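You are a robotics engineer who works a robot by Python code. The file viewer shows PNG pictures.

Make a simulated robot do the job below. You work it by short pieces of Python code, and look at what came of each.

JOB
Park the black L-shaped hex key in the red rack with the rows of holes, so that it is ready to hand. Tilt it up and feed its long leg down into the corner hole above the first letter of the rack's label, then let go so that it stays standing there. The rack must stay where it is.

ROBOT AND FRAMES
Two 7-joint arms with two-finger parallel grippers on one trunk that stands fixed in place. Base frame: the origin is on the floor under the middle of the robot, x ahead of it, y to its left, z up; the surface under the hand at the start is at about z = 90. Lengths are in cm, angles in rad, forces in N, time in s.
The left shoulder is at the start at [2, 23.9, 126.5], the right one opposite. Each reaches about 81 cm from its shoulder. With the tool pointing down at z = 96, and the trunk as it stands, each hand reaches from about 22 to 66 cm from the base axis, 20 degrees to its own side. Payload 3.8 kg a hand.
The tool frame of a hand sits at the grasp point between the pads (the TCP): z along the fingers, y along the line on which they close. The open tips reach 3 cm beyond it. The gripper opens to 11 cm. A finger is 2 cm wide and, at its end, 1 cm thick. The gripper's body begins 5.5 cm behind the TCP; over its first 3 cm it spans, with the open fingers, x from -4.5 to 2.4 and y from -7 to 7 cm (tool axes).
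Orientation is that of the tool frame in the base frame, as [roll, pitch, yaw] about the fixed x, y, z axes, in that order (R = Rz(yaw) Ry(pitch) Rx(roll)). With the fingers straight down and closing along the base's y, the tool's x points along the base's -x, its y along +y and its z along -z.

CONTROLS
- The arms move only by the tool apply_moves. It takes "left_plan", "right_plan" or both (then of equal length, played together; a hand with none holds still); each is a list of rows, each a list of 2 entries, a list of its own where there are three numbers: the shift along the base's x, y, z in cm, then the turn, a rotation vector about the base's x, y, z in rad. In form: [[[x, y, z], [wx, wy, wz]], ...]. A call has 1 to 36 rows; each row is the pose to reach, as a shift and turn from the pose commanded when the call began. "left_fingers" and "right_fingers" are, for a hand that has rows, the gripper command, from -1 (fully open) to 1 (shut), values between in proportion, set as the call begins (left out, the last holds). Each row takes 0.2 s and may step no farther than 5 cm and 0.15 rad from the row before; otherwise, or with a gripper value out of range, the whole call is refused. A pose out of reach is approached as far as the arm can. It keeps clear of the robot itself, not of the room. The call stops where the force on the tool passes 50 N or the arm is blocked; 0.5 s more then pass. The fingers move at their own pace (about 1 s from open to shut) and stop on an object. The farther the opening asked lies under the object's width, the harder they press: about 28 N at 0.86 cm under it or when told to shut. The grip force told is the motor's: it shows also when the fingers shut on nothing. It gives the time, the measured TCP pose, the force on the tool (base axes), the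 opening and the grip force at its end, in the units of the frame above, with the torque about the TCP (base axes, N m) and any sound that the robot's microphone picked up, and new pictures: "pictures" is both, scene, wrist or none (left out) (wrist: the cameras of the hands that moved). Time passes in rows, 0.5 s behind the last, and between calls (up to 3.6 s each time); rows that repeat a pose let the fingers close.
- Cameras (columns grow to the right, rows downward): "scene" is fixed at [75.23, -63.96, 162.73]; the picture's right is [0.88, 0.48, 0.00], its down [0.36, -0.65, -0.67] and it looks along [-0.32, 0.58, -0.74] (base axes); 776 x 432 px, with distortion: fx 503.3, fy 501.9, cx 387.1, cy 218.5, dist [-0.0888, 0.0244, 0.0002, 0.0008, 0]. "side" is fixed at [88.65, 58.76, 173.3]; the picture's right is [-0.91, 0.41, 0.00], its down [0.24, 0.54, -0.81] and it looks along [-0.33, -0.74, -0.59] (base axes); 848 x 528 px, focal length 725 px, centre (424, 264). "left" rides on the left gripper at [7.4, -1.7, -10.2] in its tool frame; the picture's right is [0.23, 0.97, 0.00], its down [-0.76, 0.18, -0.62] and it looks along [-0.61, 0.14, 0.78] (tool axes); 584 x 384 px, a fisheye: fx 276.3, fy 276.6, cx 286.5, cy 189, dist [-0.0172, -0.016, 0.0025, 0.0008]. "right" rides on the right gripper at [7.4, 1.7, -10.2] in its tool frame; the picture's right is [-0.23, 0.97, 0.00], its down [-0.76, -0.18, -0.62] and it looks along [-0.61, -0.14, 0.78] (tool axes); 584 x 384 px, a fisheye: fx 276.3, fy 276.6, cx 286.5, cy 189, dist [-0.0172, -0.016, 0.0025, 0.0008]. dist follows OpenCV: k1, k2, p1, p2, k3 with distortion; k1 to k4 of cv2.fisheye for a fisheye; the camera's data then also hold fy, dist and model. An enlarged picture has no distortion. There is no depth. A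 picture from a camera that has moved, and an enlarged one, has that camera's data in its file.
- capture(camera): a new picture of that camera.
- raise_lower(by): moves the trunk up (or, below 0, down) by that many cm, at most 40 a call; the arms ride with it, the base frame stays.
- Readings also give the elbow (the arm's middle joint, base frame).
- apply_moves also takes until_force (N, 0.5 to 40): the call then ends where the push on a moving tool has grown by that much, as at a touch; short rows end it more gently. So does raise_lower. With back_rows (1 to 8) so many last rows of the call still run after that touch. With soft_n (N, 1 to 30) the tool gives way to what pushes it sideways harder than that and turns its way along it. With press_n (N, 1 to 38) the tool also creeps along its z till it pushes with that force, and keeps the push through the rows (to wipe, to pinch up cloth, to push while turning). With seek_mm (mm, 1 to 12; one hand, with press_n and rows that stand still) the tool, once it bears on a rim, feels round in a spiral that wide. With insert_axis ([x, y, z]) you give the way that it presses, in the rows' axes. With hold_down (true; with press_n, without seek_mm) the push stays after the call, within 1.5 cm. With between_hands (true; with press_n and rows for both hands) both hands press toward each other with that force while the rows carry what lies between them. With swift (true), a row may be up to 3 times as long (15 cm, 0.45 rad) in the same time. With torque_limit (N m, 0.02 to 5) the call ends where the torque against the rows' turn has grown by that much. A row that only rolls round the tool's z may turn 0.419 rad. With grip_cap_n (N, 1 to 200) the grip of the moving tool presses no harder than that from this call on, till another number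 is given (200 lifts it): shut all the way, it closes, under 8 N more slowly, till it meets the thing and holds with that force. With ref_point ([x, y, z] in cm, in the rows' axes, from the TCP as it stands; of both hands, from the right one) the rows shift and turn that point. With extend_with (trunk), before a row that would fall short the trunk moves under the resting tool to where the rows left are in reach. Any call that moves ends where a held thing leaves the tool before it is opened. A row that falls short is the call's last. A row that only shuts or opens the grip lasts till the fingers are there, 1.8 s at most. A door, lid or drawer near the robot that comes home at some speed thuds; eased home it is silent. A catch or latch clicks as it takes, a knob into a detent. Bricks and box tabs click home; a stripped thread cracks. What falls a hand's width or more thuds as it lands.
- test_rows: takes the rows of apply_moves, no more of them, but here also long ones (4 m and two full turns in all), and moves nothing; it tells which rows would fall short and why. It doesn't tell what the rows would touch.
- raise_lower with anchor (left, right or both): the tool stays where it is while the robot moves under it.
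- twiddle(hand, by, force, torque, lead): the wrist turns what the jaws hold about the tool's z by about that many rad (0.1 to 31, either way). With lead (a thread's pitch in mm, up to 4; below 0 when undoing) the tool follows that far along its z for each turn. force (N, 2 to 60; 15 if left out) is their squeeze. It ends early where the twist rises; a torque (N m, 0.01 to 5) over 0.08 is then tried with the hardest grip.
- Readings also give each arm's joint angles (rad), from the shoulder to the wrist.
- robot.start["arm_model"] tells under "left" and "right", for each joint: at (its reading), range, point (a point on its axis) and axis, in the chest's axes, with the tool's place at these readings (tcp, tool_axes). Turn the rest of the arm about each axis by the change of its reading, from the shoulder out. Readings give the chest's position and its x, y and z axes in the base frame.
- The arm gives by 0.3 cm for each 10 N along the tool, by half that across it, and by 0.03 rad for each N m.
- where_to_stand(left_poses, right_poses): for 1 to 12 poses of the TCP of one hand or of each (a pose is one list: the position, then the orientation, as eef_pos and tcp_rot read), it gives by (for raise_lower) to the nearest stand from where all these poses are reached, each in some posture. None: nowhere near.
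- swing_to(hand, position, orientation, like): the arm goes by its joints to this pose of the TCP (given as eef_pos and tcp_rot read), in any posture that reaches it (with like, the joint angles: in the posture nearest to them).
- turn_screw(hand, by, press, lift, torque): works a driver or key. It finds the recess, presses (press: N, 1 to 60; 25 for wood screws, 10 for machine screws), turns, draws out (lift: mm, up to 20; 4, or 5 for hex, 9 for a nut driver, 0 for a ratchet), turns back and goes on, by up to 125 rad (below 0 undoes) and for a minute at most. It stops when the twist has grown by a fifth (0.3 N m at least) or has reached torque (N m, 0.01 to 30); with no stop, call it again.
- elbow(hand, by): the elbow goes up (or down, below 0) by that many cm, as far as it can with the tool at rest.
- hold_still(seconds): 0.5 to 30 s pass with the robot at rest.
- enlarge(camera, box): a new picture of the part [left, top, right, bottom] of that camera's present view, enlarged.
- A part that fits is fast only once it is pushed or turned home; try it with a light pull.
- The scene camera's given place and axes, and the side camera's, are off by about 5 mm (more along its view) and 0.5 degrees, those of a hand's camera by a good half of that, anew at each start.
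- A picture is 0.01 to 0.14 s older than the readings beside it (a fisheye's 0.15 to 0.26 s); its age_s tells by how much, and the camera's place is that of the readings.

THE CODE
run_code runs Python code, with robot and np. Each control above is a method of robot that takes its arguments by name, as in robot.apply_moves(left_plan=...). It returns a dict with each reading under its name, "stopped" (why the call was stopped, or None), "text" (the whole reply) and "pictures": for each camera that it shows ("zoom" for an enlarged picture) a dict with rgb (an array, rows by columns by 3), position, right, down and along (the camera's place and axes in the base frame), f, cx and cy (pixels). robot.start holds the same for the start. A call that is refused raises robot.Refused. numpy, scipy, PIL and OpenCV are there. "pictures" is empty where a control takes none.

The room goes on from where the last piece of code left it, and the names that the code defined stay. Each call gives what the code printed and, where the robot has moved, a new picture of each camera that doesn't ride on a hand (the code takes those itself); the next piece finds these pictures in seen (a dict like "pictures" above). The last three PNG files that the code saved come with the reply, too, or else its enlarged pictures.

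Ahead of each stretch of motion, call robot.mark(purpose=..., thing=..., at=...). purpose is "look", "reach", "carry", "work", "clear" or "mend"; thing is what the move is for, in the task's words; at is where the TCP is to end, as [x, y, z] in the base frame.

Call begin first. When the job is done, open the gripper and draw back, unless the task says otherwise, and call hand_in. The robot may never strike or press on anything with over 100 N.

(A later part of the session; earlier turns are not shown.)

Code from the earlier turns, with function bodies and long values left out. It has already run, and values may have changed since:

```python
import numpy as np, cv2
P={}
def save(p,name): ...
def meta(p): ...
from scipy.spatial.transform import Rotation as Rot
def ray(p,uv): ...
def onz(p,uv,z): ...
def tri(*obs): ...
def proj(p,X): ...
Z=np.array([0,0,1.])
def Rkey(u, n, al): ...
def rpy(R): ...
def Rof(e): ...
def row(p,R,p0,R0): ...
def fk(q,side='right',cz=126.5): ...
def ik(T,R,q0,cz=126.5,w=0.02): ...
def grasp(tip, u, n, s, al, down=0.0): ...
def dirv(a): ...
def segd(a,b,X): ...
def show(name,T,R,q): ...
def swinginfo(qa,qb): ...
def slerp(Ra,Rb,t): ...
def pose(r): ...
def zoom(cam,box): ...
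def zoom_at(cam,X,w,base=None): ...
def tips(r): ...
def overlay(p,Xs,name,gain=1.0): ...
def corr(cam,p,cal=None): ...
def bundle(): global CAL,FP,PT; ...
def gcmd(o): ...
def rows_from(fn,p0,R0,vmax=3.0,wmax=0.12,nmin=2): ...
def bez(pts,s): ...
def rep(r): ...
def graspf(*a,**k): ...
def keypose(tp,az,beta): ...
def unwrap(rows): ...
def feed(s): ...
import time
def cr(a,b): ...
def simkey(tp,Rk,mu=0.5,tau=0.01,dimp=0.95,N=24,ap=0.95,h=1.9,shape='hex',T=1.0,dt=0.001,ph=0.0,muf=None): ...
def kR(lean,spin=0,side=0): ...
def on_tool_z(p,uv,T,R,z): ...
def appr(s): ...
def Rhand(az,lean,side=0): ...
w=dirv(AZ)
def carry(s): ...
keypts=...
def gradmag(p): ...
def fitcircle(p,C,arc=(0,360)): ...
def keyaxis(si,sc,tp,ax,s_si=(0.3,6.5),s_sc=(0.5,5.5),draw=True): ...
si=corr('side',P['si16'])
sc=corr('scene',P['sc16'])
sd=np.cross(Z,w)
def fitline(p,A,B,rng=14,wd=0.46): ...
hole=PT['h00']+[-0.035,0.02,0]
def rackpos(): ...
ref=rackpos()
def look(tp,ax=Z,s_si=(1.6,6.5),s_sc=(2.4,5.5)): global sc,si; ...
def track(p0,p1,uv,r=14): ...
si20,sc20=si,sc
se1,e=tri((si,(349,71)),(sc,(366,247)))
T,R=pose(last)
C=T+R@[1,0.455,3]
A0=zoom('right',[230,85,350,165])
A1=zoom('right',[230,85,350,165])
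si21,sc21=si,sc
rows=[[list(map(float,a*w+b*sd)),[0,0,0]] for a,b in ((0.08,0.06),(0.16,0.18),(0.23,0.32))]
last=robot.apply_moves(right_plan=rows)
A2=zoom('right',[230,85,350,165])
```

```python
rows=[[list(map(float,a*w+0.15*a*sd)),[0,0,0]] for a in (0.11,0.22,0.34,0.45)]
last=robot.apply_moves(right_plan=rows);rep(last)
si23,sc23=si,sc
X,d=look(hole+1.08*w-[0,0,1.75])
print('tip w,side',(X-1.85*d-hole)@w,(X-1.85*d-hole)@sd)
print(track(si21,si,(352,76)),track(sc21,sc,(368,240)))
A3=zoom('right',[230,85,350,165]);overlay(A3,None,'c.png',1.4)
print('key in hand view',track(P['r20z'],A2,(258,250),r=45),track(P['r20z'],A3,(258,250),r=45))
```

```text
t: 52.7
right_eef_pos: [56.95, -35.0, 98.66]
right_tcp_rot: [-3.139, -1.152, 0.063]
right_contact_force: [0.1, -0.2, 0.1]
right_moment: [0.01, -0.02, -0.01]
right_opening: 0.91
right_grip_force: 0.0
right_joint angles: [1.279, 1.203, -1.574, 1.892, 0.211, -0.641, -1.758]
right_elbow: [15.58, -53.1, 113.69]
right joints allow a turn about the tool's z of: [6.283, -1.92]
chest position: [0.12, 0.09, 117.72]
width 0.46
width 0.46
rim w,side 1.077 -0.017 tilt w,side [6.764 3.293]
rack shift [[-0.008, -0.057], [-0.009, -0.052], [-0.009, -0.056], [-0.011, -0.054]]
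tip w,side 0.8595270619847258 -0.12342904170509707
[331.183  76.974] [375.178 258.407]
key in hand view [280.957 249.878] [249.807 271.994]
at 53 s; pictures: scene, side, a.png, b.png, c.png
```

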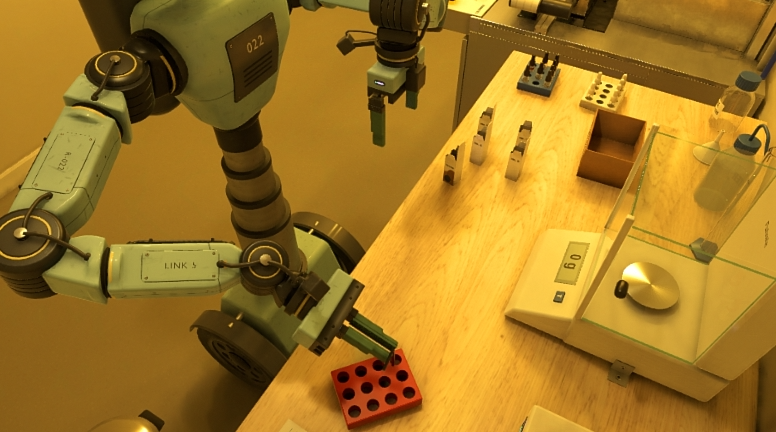

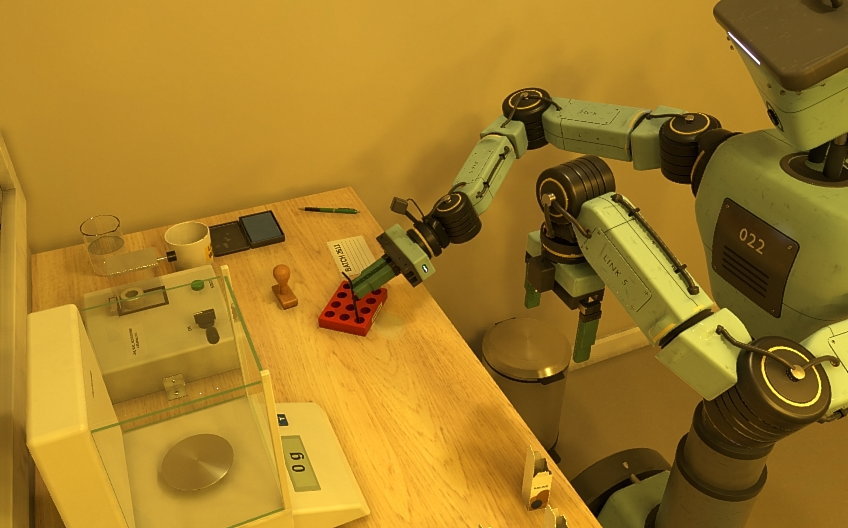

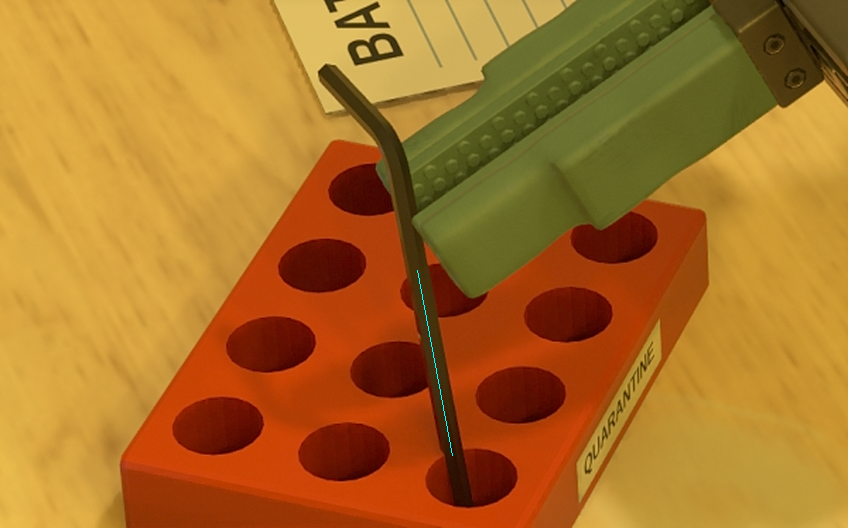

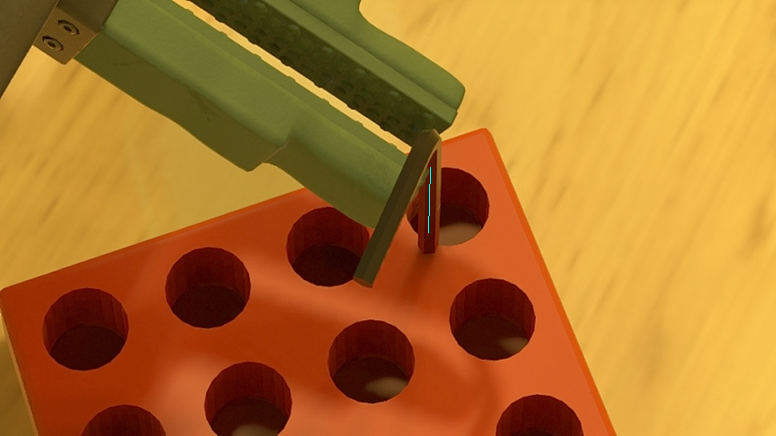

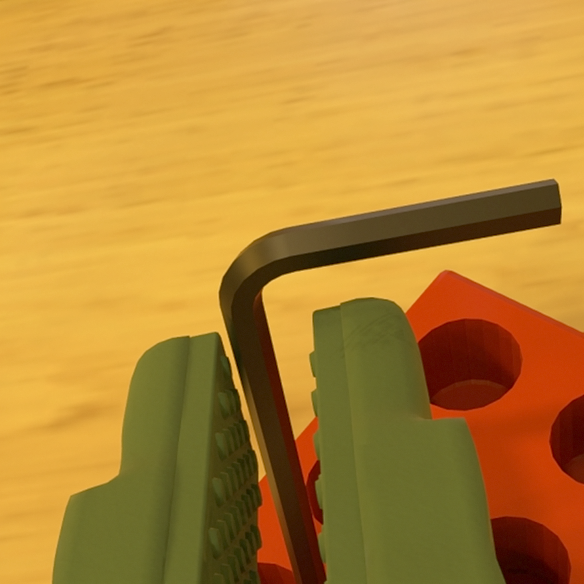

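```python
last=robot.hold_still(seconds=0.5);rep(last)
si24,sc24=si,sc
X,d=look(hole+1.08*w-[0,0,1.75]-1.85*(d-Z),ax=d)
print('tip w,side',(X-1.85*d-hole)@w,(X-1.85*d-hole)@sd)
A4=zoom('right',[230,85,350,165]);overlay(A4,None,'c.png',1.4)
print('key in hand view',track(P['r20z'],A4,(258,250),r=45),'rack',[track(A2,p,(487,345),r=50) for p in (A1,A2,A3,A4)],A3['age_s'])
```

```text
t: 53.2
right_eef_pos: [56.95, -35.0, 98.67]
right_tcp_rot: [-3.138, -1.152, 0.063]
right_contact_force: [0.4, 0.4, -0.6]
right_mean force: [-0.16, -0.06, -0.47]
right_moment: [-0.01, 0.02, 0.0]
right_opening: 0.91
right_grip_force: 0.1
right_joint angles: [1.279, 1.203, -1.574, 1.892, 0.211, -0.641, -1.758]
right_elbow: [15.58, -53.1, 113.69]
chest position: [0.12, 0.09, 117.72]
width 0.46
width 0.46
rim w,side 1.072 -0.017 tilt w,side [6.945 3.398]
rack shift [[-0.008, -0.057], [-0.009, -0.052], [-0.008, -0.056], [-0.011, -0.054]]
tip w,side 0.8479934705919395 -0.1267392593870324
key in hand view [286.161 257.37 ] rack [array([489.489, 332.273]), array([487.004, 344.999]), array([466.42, 360.48]), array([462.638, 362.642])] 0.234
at 53 s; pictures: scene, side, a.png, b.png, c.png
```

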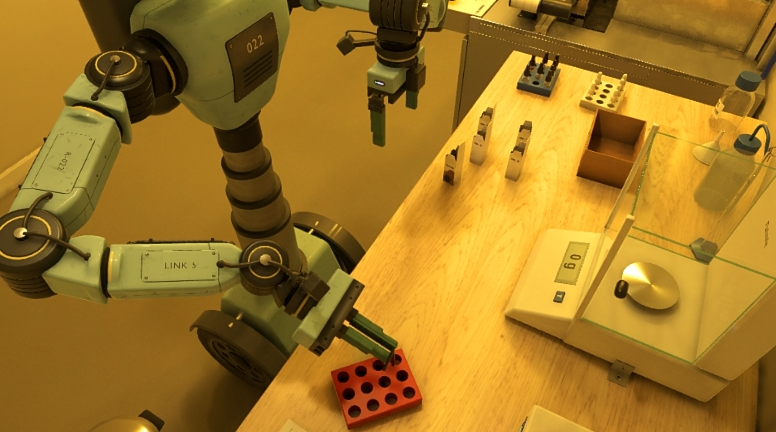

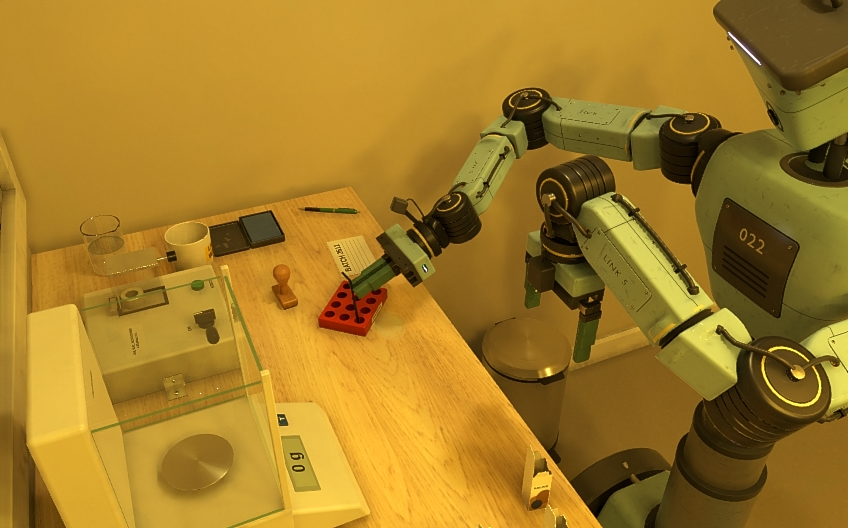

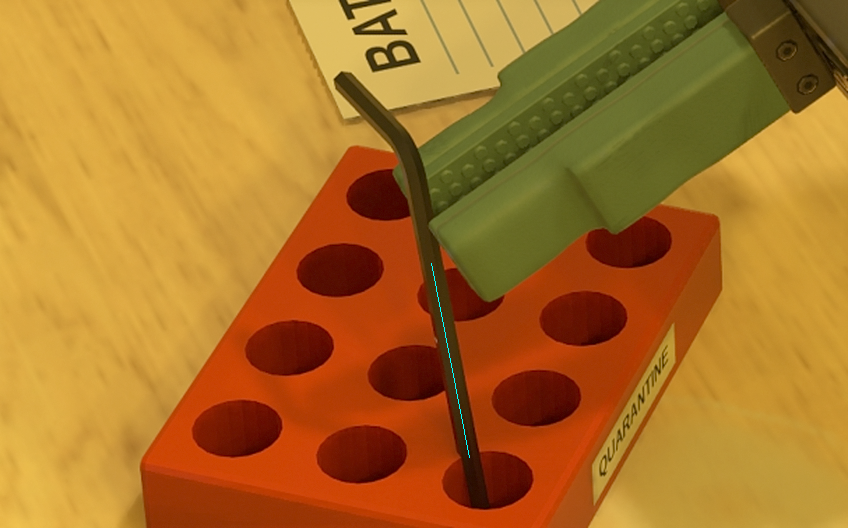

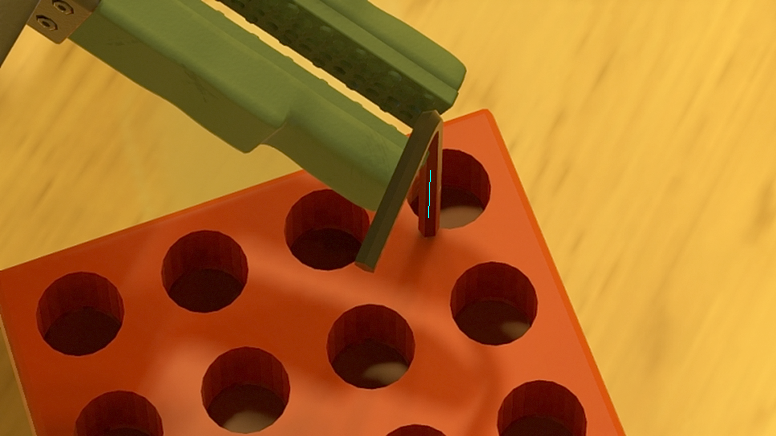

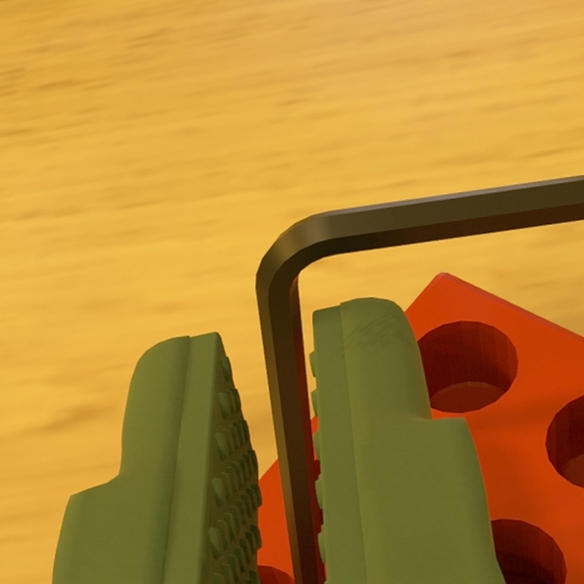

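```python
pa,Ra=pose(last);C=pa+Ra@[1,0,3]
def tiltrot(dw,ds): return Rot.from_rotvec(np.radians(dw)*np.cross(Z,w)+np.radians(ds)*np.cross(Z,sd)).as_matrix()
def about(C,dw,ds,sh,f):
    Q=tiltrot(dw*f,ds*f);return row(C+Q@(pa-C)+np.array(sh)*f,Q@Ra,pa,Ra)
robot.mark(purpose='mend',thing='black L-shaped hex key',at=list(map(float,pa)))
last=robot.apply_moves(right_plan=[about(C,4.9,0,0.08*sd,f) for f in (0.35,0.7,1)])
X,d=look(X-1.85*d,ax=d)
T,R=pose(last);kk=X+d*((T+R@[1,0,3])[2]-X[2])/d[2];print('key at finger rel corner w,side',(kk-T-R@[1,0,3])@w,(kk-T-R@[1,0,3])@sd)
A5=zoom('right',[230,85,350,165]);overlay(A5,None,'c.png',1.4);print(track(P['r20z'],A5,(258,250),r=45))
```

```text
width 0.46
width 0.46
rim w,side 1.861 -0.096 tilt w,side [-3.3   6.55]
rack shift [[-0.024, -0.039], [-0.018, -0.036], [-0.021, -0.052], [-0.013, -0.046]]
key at finger rel corner w,side -0.47269513603089913 0.04946502664466042
[ 87.908 519.627]
at 55 s; pictures: scene, side, a.png, b.png, c.png
```

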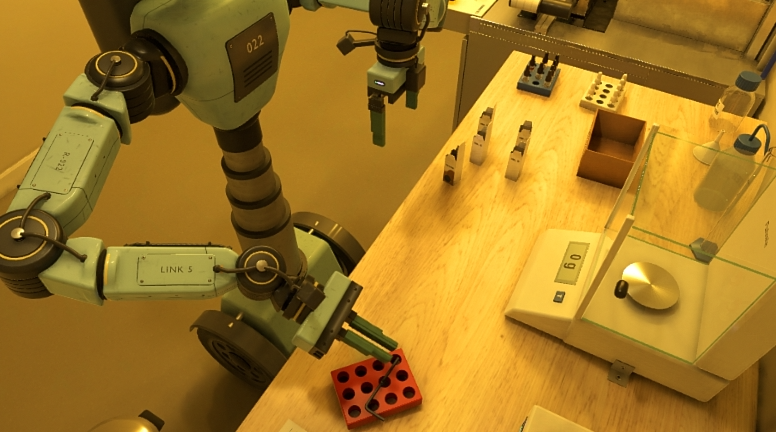

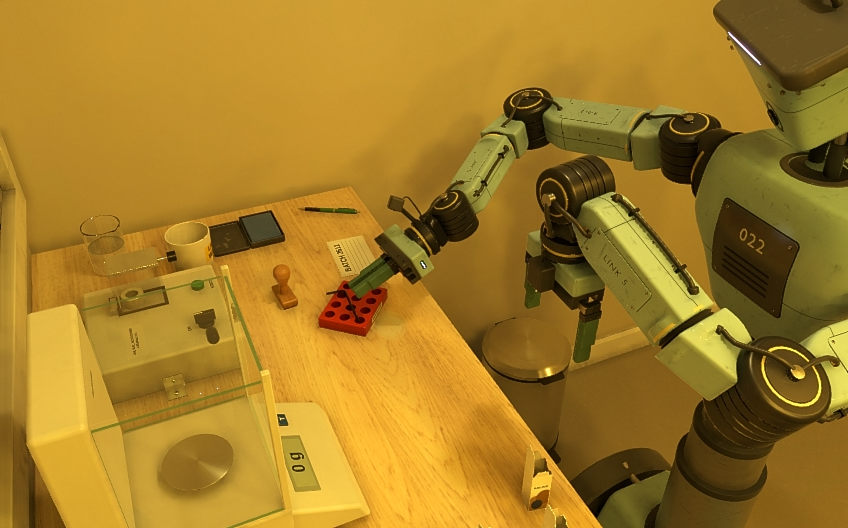

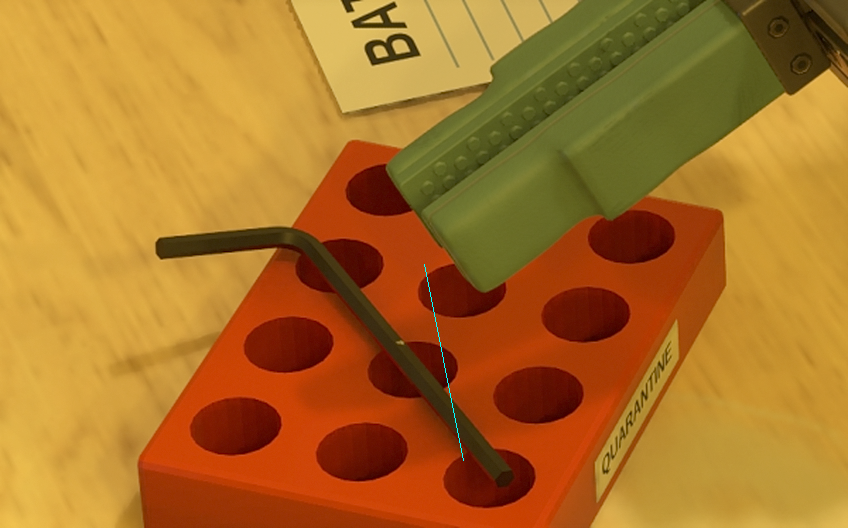

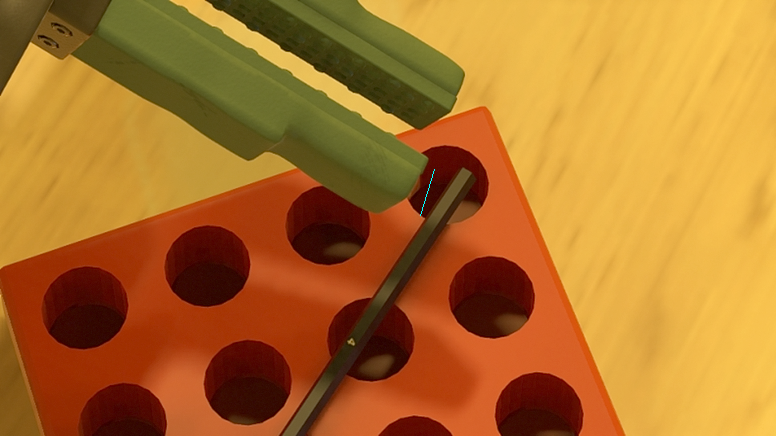

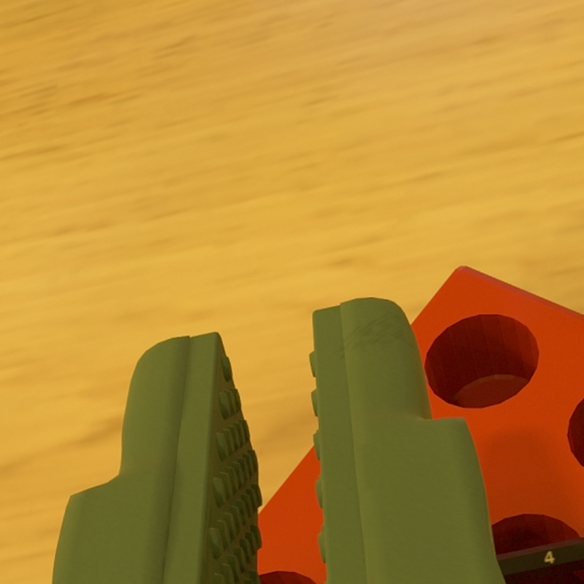

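```python
rep(last)
kc=hole+3.5*w+[1,0,2]
P['si25']=zoom_at('side',kc,100);overlay(P['si25'],None,'a.png',1.4)
P['sc25']=zoom('scene',[320,340,450,432]);overlay(P['sc25'],None,'b.png',1.3)
P['r25']=robot.capture(camera='right')['pictures']['right'];overlay(P['r25'],None,'c.png',1.2)
```

```text
t: 54.2
right_eef_pos: [56.98, -35.41, 98.63]
right_tcp_rot: [-2.927, -1.147, -0.132]
right_contact_force: [-0.2, 0.0, 0.5]
right_moment: [0.02, -0.01, 0.0]
right_opening: 0.91
right_grip_force: 0.1
right_joint angles: [1.26, 1.215, -1.553, 1.876, 0.223, -0.579, -1.7]
right_elbow: [15.49, -53.14, 113.74]
right joints allow a turn about the tool's z of: [6.283, -1.92]
chest position: [0.12, 0.09, 117.72]
at 55 s; pictures: a.png, b.png, c.png
```

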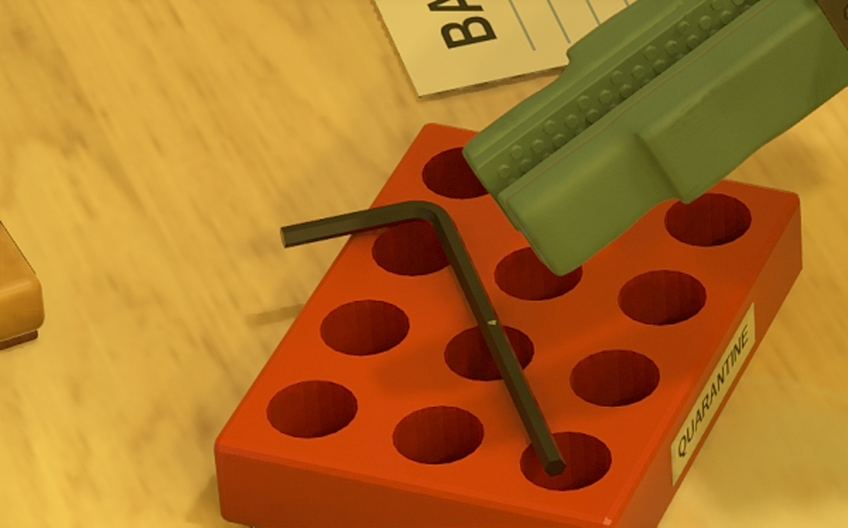

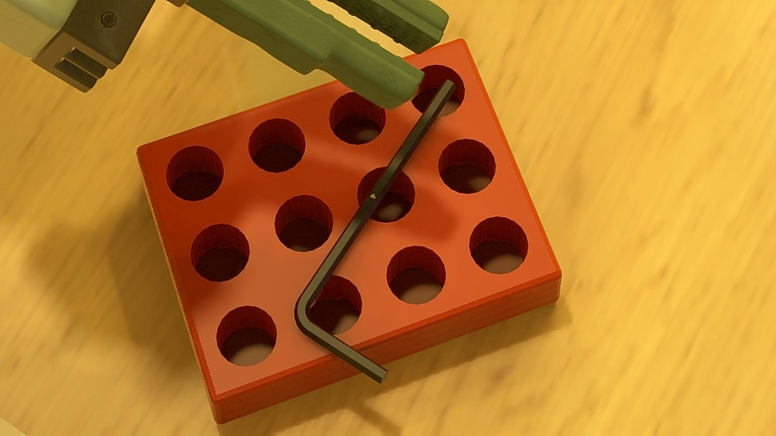

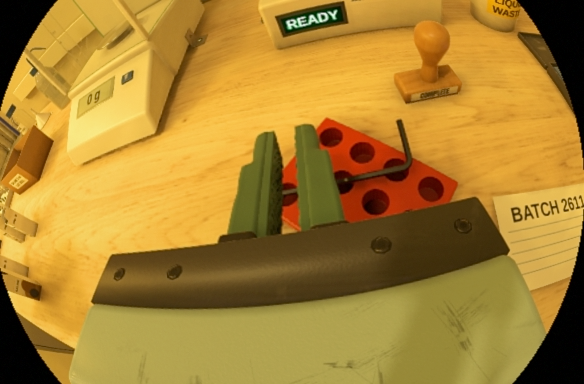

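```python
si=corr('side',P['si25']);sc=corr('scene',P['sc25'])
tip,e=tri((si,(556,466)),(sc,(452,84)));print('tip',tip,e)
se,e=tri((si,(284,237)),(sc,(383,377)));print('se',se,e)
mk,e=tri((si,(493,323)),(sc,(373,196)));print('mark',mk,e)
b=onz(sc,(310,293),tip[2]);u0=tip-b;u0/=np.linalg.norm(u0);v0=np.array([u0[1],-u0[0],0]);print('u',np.degrees(np.arctan2(u0[1],u0[0])),(tip-se)@u0,(se-tip)@v0,(mk-tip)@v0)
rs=rackpos()-ref;print(rs)
for k in ('h00','h11','h22'): print(k,'s',(tip-PT[k])@u0,'lat',(PT[k]-tip)@v0)
a1=np.mean([PT[f'h2{j}']-PT[f'h0{j}'] for j in range(4)],0);print('rack axis',np.degrees(np.arctan2(a1[1],a1[0])))
t0=time.time()
for tau,dimp in ((0.005,0.999),(0.02,0.995)):
  for mu in (0.22,0.3):
    kw=dict(tau=tau,dimp=dimp,N=4,ap=0.944,h=1.88,T=1.5,mu=mu,dt=0.002 if tau>0.01 else 0.001)
    out=[]
    for lean,drop,side,spin in ((38.5,0.01,0,0),(37,0.05,1,0),(35,0.1,1,0),(38,0.1,4,0),(38,0.05,0,30),(40,0.2,1,0),(30,0.05,1,0)):
        x0=-0.944+0.231*np.cos(np.radians(lean))+0.02
        out.append(simkey(np.array([x0,0,0.231*np.sin(np.radians(lean))+drop]),kR(lean,spin,side),**kw)[:2])
    print(tau,mu,out,'first try:',simkey(np.array([-0.55,0,0.2]),kR(33,90),**kw),round(time.time()-t0))
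```

```text
tip [ 59.768 -32.939  92.444] [0.041, 0.041]
se [ 62.427 -42.454  92.417] [0.014, 0.014]
mark [ 59.404 -37.653  92.594] [0.013, 0.013]
u 86.0325706285016 9.308112761949502 3.310882396286607 -0.03663815727040168
[[-0.024 -0.04 ]
 [-0.018 -0.036]
 [-0.021 -0.052]
 [-0.013 -0.046]]
h00 s 0.34368932038062644 lat -0.2711331299619797
h11 s 4.287918877996243 lat 0.24886056281786256
h22 s 8.213738154824021 lat 0.7446352313224996
rack axis -41.6257747969434
0.005 0.22 [('in', 39.3), ('in', 42.4), ('OUT', 0.75), ('OUT', 0.43), ('in', 40.2), ('in', 42.2), ('OUT', 0.46)] first try: ('OUT', 0.26) 1
0.005 0.3 [('in', 39.2), ('in', 40.8), ('in', 40.9), ('in', 41.2), ('in', 40.1), ('in', 41.2), ('in', 40.8)] first try: ('OUT', 0.48) 3
0.02 0.22 [('in', 42.0), ('OUT', 0.79), ('OUT', 0.76), ('OUT', 0.43), ('OUT', 0.7), ('OUT', 0.76), ('OUT', 0.41)] first try: ('OUT', 0.2) 4
0.02 0.3 [('in', 40.3), ('in', 78.2), ('in', 71.8), ('OUT', 0.9), ('OUT', 1.31), ('OUT', 1.46), ('OUT', 1.19)] first try: ('OUT', 0.31) 4
at 55 s; pictures: 197_zoom.png
```

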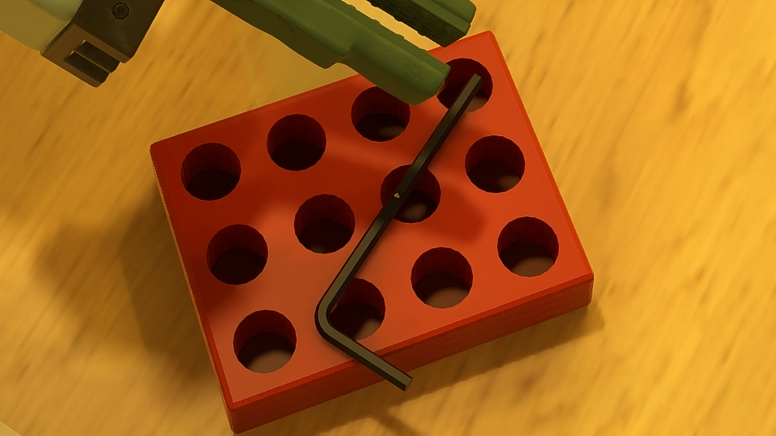

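```python
tip[2]=92.41
hole=PT['h00']+[-0.035,0.02,0]+[-0.028,-0.044,0];ref=rackpos()
pa,Ra=pose(last);cz=117.7
T3,R3=graspf(tip,u0,Z,7.7,-16,down=0.2);print(T3)
Tp=T3+[0,0,0.8]
def appr(s):
    R=slerp(Ra,R3,min(1,s/0.95));c=bez([pa+3*Ra[:,2],Tp+3*R3[:,2]+[0,0,4],Tp+3*R3[:,2]],s);return c-3*R[:,2],R
rows=rows_from(appr,pa,Ra,wmax=0.14)
q=np.array(last['right_joint angles'])
for s in (0.3,0.6,1): q=show('a',*appr(s),q)
tipT=R3.T@(tip-T3);uT=R3.T@u0;wT=R3.T@v0;BT=np.stack([wT,np.cross(-uT,wT),-uT],1)
AZ=138.4;w=dirv(AZ);sd=np.cross(Z,w)
Ro=Rhand(AZ,20);tp_end=hole+[0,0,0.7]
def carry(s):
    R=slerp(R3,Ro,np.clip((s-0.05)/0.87,0,1))
    return bez([tip,tip+[0,0,4],tp_end+[0,0,3],tp_end],s)-R@tipT,R
for s in (0.15,0.3,0.5,0.7,0.85,1): q=show('c',*carry(s),q)
Rl=Rhand(AZ,38.5);Tl=hole-[0,0,1.72]-0.75*w-Rl@tipT;q=show('l',Tl,Rl,q)
t=robot.test_rows(right_plan=rows+[row(T3-[0,0,0.4],R3,pa,Ra)]+[row(*carry(s),pa,Ra) for s in (0.15,0.3,0.5,0.7,0.85,1)]+[row(Tl,Rl,pa,Ra)]);print(len(rows),t['text'])
```

```text
[ 59.244 -40.487  95.369]
a T [ 57.385 -37.256  99.11 ] q [ 1.386  1.119 -1.491  1.765  0.857 -0.959 -1.687] e 0.0 wrist [ 43.966 -36.087 112.51 ] elb [ 18.497 -51.591 114.86 ] left 28.6 cam [ 53.732 -41.999 110.328]
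a T [ 58.231 -38.902  98.644] q [ 1.429  0.957 -1.398  1.401  1.302 -1.267 -1.59 ] e 0.0 wrist [ 51.035 -38.682 116.228] elb [ 22.818 -48.551 115.245] left 32.4 cam [ 56.106 -46.132 108.886]
a T [ 59.244 -40.487  96.169] q [ 1.421  0.641 -1.262  0.596  1.602 -1.591 -1.562] e 0.0 wrist [ 58.88  -45.71  114.434] elb [ 29.363 -40.882 114.493] left 35.7 cam [ 56.862 -50.27  103.935]
c T [ 60.272 -40.059  97.83 ] q [ 1.416  0.751 -1.273  0.89   1.514 -1.465 -1.654] e 0.0 wrist [ 57.189 -43.293 116.297] elb [ 27.33  -43.806 114.633] left 37.3 cam [ 58.495 -49.27  106.414]
c T [ 61.104 -38.828 100.346] q [ 1.4    0.887 -1.278  1.235  1.367 -1.26  -1.84 ] e 0.0 wrist [ 53.396 -40.468 117.634] elb [ 24.376 -47.085 114.704] left 34.9 cam [ 59.61  -46.808 110.132]
c T [ 60.623 -36.609 102.546] q [ 1.331  1.059 -1.285  1.571  1.192 -0.905 -2.169] e 0.0 wrist [ 47.523 -39.215 116.059] elb [ 19.931 -50.603 114.17 ] left 32.2 cam [ 58.279 -42.75  113.431]
c T [ 58.554 -34.638 102.825] q [ 1.246  1.207 -1.346  1.719  1.236 -0.429 -2.757] e 0.0 wrist [ 43.063 -41.265 111.607] elb [ 15.634 -52.984 113.807] left 33.8 cam [ 54.329 -39.449 113.812]
c T [ 56.478 -33.859 101.63 ] q [ 1.862  1.191 -2.273  1.671  0.617  0.225 -2.388] e 0.0 wrist [ 41.856 -44.486 107.485] elb [ 16.009 -52.982 119.908] left 37.0 cam [ 50.653 -38.372 111.994]
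c T [ 55.511 -33.783 100.021] q [ 1.766  1.187 -2.238  1.593  0.555  0.42  -2.56 ] e 0.0 wrist [ 42.046 -46.252 104.943] elb [ 16.315 -52.901 118.664] left 39.0 cam [ 49.011 -38.396 109.929]
l T [ 54.485 -32.872  96.412] q [ 1.176  1.244 -1.609  1.653  0.502  0.279 -3.002] e 0.0 wrist [ 39.922 -44.366 100.512] elb [ 14.091 -53.464 112.535] left 37.9 cam [ 45.704 -35.46  105.238]
20 every row is in reach
at 55 s; pictures: scene, side, 198_zoom.png
```

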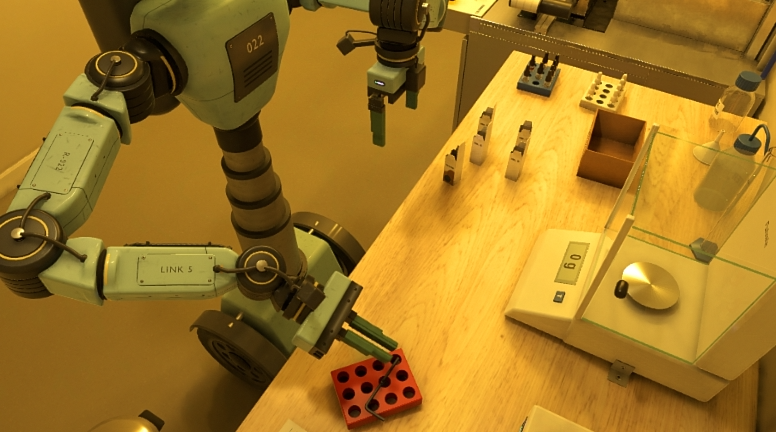

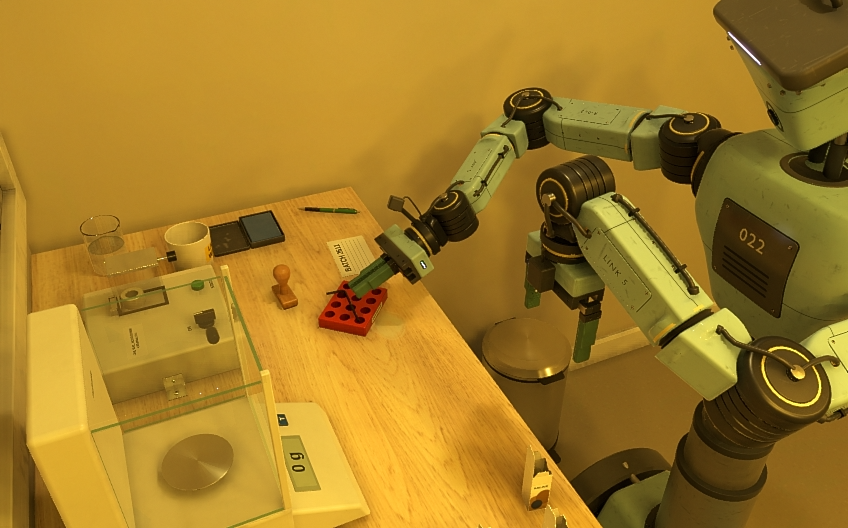

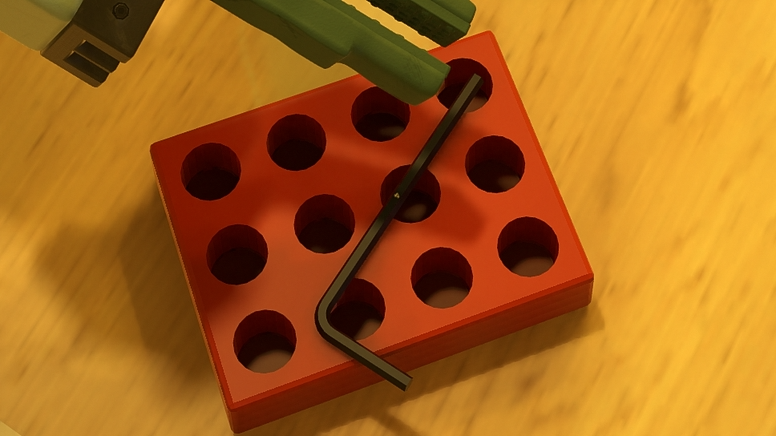

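```python
AZ=48.4;w=dirv(AZ);sd=np.cross(Z,w);Ro=Rhand(AZ,20)
q=show('g',T3,R3,np.array([1.42,0.64,-1.26,0.6,1.6,-1.59,-1.56]))
for s in (0.15,0.3,0.5,0.7,0.85,1): q=show('c',*carry(s),q)
Rl=Rhand(AZ,38.5);Tl=hole-[0,0,1.72]-0.75*w-Rl@tipT;q=show('l',Tl,Rl,q)
body=np.array([[x,y,z] for x in (-2.4,2.4) for y in (-5.5,5.5) for z in (-5.5,-9.5)]+[[-4.6,y,z] for y in (-1.8,1.8) for z in (-5.5,-9.5)])
print('lowest body point',(Tl+body@Rl.T)[:,2].min())
t=robot.test_rows(right_plan=rows+[row(T3-[0,0,0.4],R3,pa,Ra)]+[row(*carry(s),pa,Ra) for s in (0.15,0.3,0.5,0.7,0.85,1)]+[row(Tl,Rl,pa,Ra)]);print(len(rows),t['text'])
if t['text'].startswith('every'):
    robot.mark(purpose='mend',thing='black L-shaped hex key',at=list(map(float,T3)))
    last=robot.apply_moves(right_plan=rows,right_fingers=gcmd(1.45));rep(last);print(Tp,rpy(R3))
    KP=[tip,mk,se]
    P['r26z']=zoom('right',[210,70,370,230]);overlay(corr('right',P['r26z']),np.r_[tips(last),KP],'a.png',1.5)
    P['si26']=zoom_at('side',tip-5*u0,100);overlay(corr('side',P['si26']),np.r_[tips(last),KP],'b.png',1.4)
```

```text
g T [ 59.244 -40.487  95.369] q [ 1.408  0.636 -1.26   0.588  1.601 -1.579 -1.569] e 0.0 wrist [ 58.88  -45.71  113.634] elb [ 29.385 -40.771 114.12 ] left 35.6 cam [ 56.862 -50.27  103.135]
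c T [ 59.892 -39.85   98.216] q [ 1.473  0.653 -1.332  0.749  1.479 -1.59  -1.535] e 0.0 wrist [ 59.171 -41.657 117.116] elb [ 29.298 -41.173 115.734] left 35.4 cam [ 58.19  -48.259 107.601]
c T [ 60.562 -38.355 100.909] q [ 1.542  0.654 -1.438  0.963  1.29  -1.603 -1.505] e 0.0 wrist [ 58.572 -35.1   119.522] elb [ 29.368 -41.169 117.32 ] left 31.3 cam [ 59.434 -44.088 112.203]
c T [ 60.797 -35.621 102.918] q [ 1.601  0.639 -1.585  1.231  1.025 -1.636 -1.473] e 0.0 wrist [ 55.98  -26.585 118.922] elb [ 29.631 -40.731 118.5  ] left 23.6 cam [ 59.517 -37.109 115.481]
c T [ 60.26 -32.52 102.94] q [ 1.625  0.608 -1.761  1.464  0.738 -1.684 -1.45 ] e 0.0 wrist [ 51.832 -19.818 114.281] elb [ 30.112 -39.908 118.659] left 15.7 cam [ 57.818 -29.747 115.107]
c T [ 59.416 -30.306 101.651] q [ 1.621  0.572 -1.924  1.594  0.503 -1.729 -1.439] e 0.0 wrist [ 48.184 -16.687 108.678] elb [ 30.63  -38.988 118.116] left 11.0 cam [ 55.568 -24.827 112.462]
c T [ 58.915 -29.388 100.021] q [ 1.6    0.546 -2.014  1.628  0.382 -1.747 -1.427] e 0.0 wrist [ 46.445 -15.924 104.942] elb [ 30.964 -38.338 117.294] left 10.3 cam [ 54.302 -22.888 109.929]
l T [ 59.826 -28.362  96.412] q [ 1.551  0.407 -2.101  1.446  0.43  -1.759 -1.65 ] e 0.0 wrist [ 48.331 -13.799 100.512] elb [ 32.586 -34.279 115.587] left 12.0 cam [ 57.238 -19.581 105.238]
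lowest body point 92.36957328817182
20 every row is in reach
t: 58.9
right_eef_pos: [59.28, -40.29, 96.22]
right_tcp_rot: [3.14, 0.281, -1.639]
right_contact_force: [0.0, -0.4, 0.2]
right_moment: [0.03, -0.02, 0.0]
right_opening: 1.42
right_grip_force: 0.0
right_joint angles: [1.482, 0.654, -1.424, 0.614, 1.735, -1.56, -1.552]
right_elbow: [28.91, -41.06, 114.91]
right joints allow a turn about the tool's z of: [4.538, -1.396]
chest position: [-0.09, 0.01, 117.02]
[ 59.244 -40.487  96.169] [-3.142  0.279 -1.64 ]
at 59 s; pictures: scene, side, a.png, b.png
```

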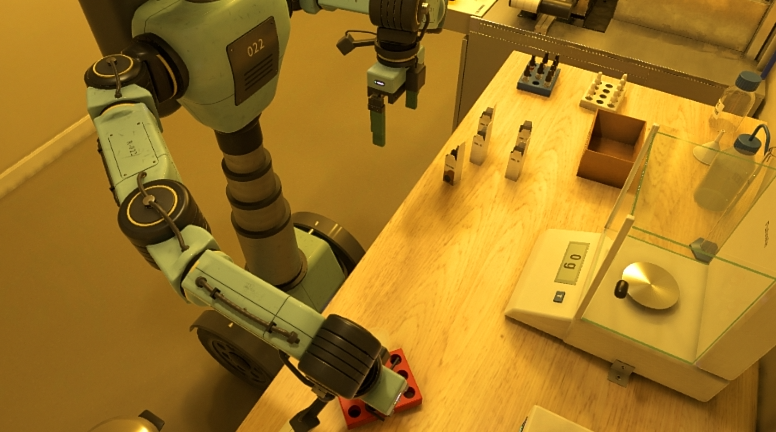

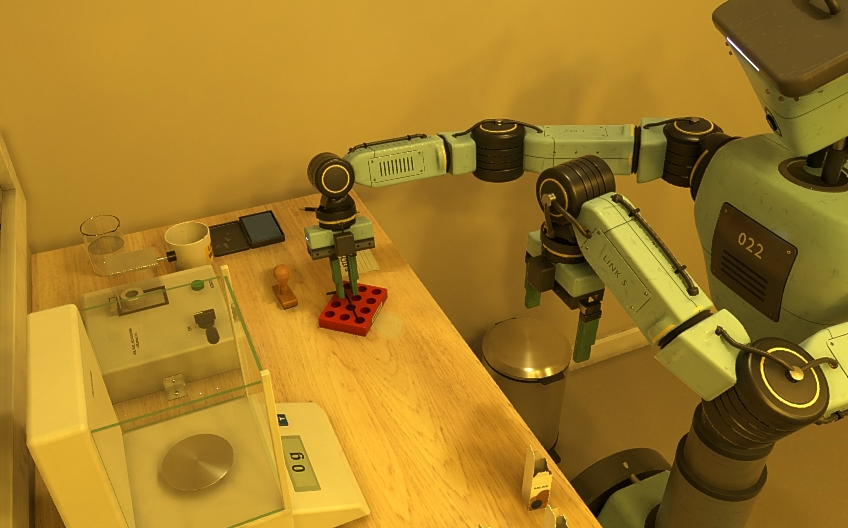

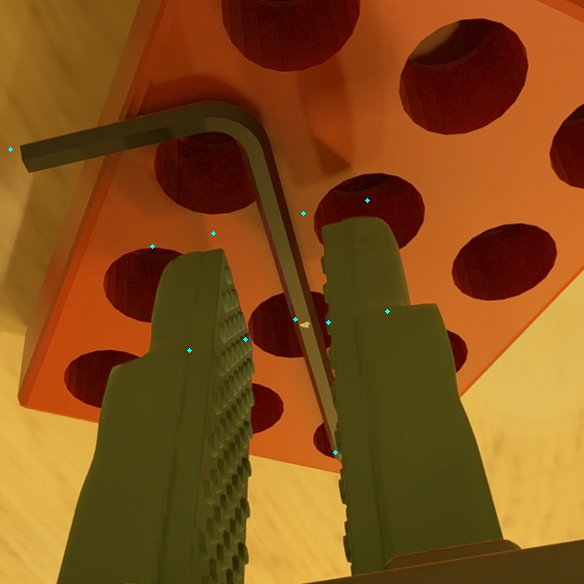

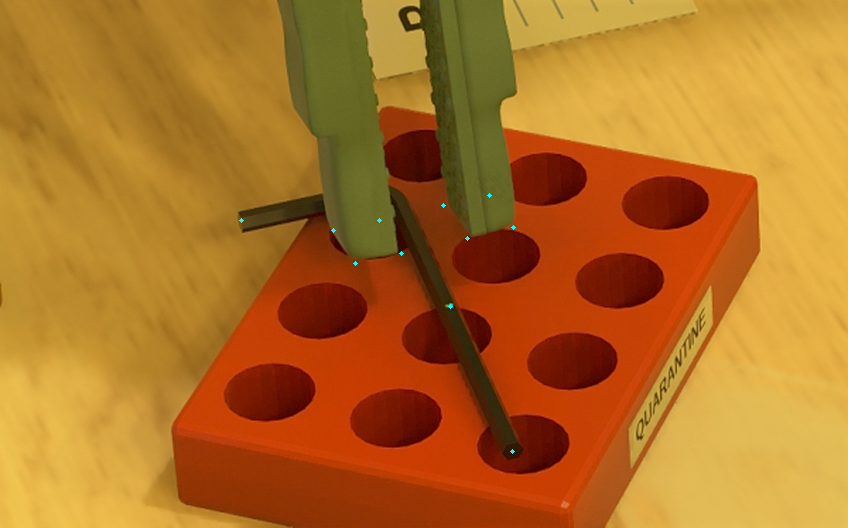

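```python
sh=-0.2*u0
last=robot.apply_moves(right_plan=[[list(map(float,sh+[0,0,-d])),[0,0,0]] for d in (0.35,0.6,0.75,0.85,0.95,1.05,1.15,1.25,1.35)],until_force=3);rep(last)
P['r27z']=zoom('right',[210,70,370,230]);overlay(P['r27z'],None,'a.png',1.5)
P['si27']=zoom_at('side',tip-5*u0,100);overlay(corr('side',P['si27']),KP,'b.png',1.4)
```

```text
t: 60.8
right_eef_pos: [59.36, -40.44, 95.32]
right_tcp_rot: [3.139, 0.281, -1.64]
right_contact_force: [0.4, 0.9, 1.0]
right_moment: [-0.02, 0.02, -0.02]
right_opening: 1.42
right_grip_force: 0.3
right_joint angles: [1.468, 0.644, -1.419, 0.586, 1.73, -1.552, -1.571]
right_elbow: [29.32, -40.67, 114.73]
right joints allow a turn about the tool's z of: [4.538, -1.396]
chest position: [-0.08, 0.03, 117.02]
stopped in row 7 (right hand): the force on the tool changed by as much as was asked; the commanded pose now lies on the row's line, as far along as the tool got
at 61 s; pictures: scene, side, a.png, b.png
```

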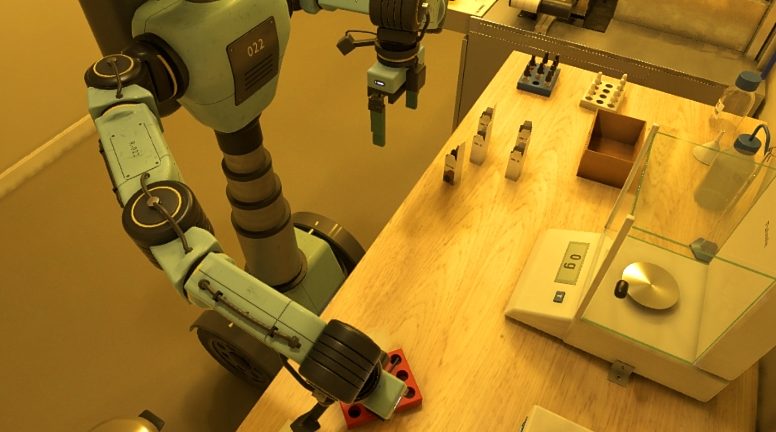

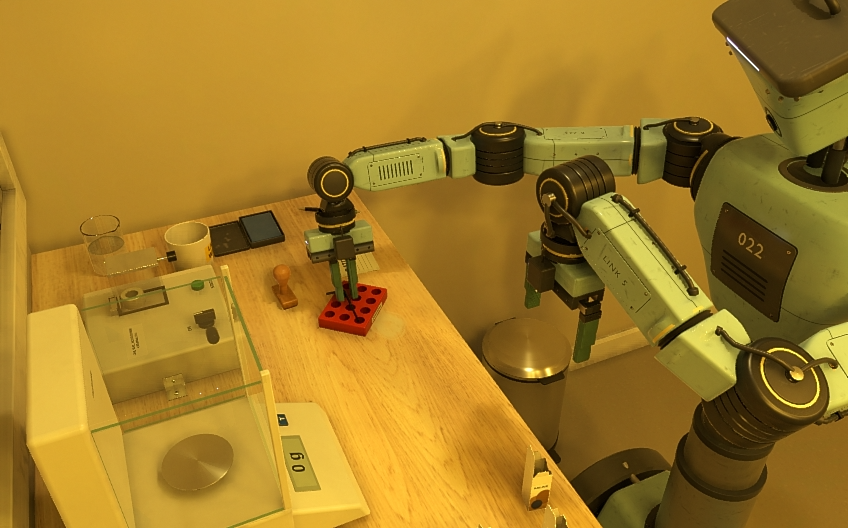

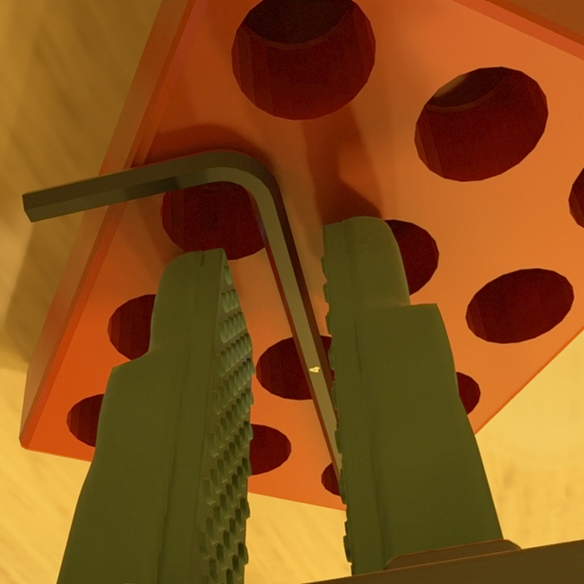

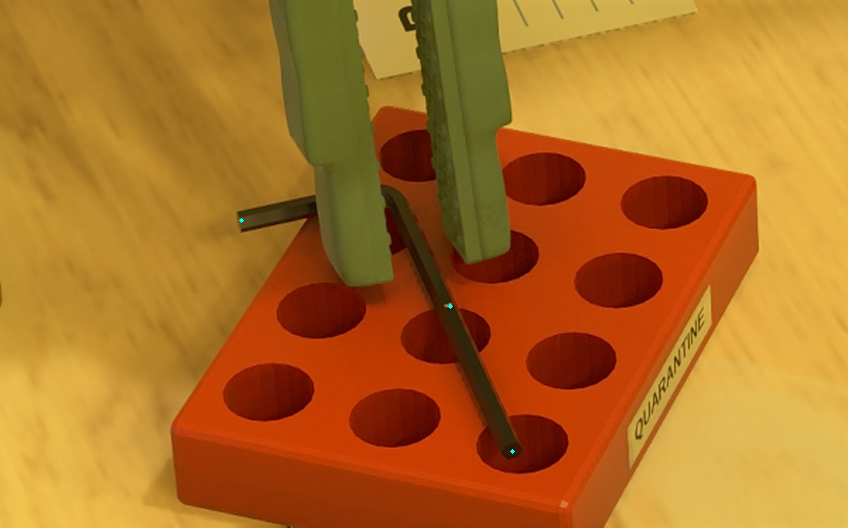

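```python
last=robot.apply_moves(right_plan=[[[0,0,0.04],[0,0,0]]],right_fingers=1);rep(last)
pa,Ra=pose(last)
tipT=Ra.T@(tip-pa);tipT[1]=0
uT=Ra.T@np.cross(Z,Ra[:,1]);uT*=np.sign(uT@(Ra.T@u0))/np.linalg.norm(uT)
wT=np.array([0,np.sign(Ra[:,1]@v0),0]);print(tipT,uT,wT)
BT=np.stack([wT,np.cross(-uT,wT),-uT],1)
Ro=Rhand(AZ,37);tp_end=hole+[0,0,0.8];tp0=pa+Ra@tipT
def carry(s):
    R=slerp(Ra,Ro,np.clip((s-0.06)/0.9,0,1))
    return bez([tp0,tp0+[0,0,3.5],tp_end+[0,0,1.5],tp_end],s)-R@tipT,R
rows=rows_from(carry,pa,Ra,vmax=1.5,wmax=0.115)
t=robot.test_rows(right_plan=rows);print(len(rows),t['text'])
if 0.25<last['right_opening']<0.5 and t['text'].startswith('every'):
    robot.mark(purpose='carry',thing='black L-shaped hex key',at=list(map(float,carry(1)[0])))
    last=robot.apply_moves(right_plan=rows);rep(last);print(carry(1)[0],rpy(Ro))
    KK=np.r_[keypts(last),hole[None]];print(KK)
    P['si28']=zoom_at('side',hole+3*w+[0,0,3.5],100);overlay(corr('side',P['si28']),KK,'a.png',1.4)
    P['sc28']=zoom_at('scene',hole+3.5*w+[0,0,4],120);overlay(corr('scene',P['sc28']),KK,'b.png',1.3)
    P['r28z']=zoom('right',[200,70,360,230]);overlay(corr('right',P['r28z']),KK,'c.png',1.4)
```

```text
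t: 61.3
right_eef_pos: [59.17, -40.62, 95.37]
right_tcp_rot: [3.139, 0.281, -1.64]
right_contact_force: [-0.3, 0.0, -0.1]
right_moment: [0.04, -0.02, -0.03]
right_opening: 0.32
right_grip_force: 27.7
right_joint angles: [1.468, 0.642, -1.419, 0.583, 1.73, -1.552, -1.574]
right_elbow: [29.66, -40.87, 114.34]
right joints allow a turn about the tool's z of: [4.538, -1.396]
chest position: [-0.08, 0.01, 117.02]
[-6.58  0.    4.98] [-0.961  0.     0.277] [ 0. -1.  0.]
26 every row is in reach
t: 66.8
right_eef_pos: [60.27, -27.71, 99.34]
right_tcp_rot: [1.924, -0.873, 0.399]
right_contact_force: [0.5, 0.2, -0.4]
right_moment: [-0.02, -0.01, 0.0]
right_opening: 0.32
right_grip_force: 27.7
right_joint angles: [1.703, 0.365, -2.22, 1.482, 0.585, -1.719, -1.588]
right_elbow: [32.93, -33.36, 119.33]
right joints allow a turn about the tool's z of: [5.76, -1.571]
chest position: [-0.09, -0.02, 116.87]
[ 60.275 -27.856  99.164] [ 1.923 -0.875  0.398]
[[ 59.406 -33.145  93.191]
 [ 63.126 -28.951 100.611]
 [ 64.916 -26.923  98.567]
 [ 59.411 -33.288  92.212]]
at 67 s; pictures: scene, side, a.png, b.png, c.png
```

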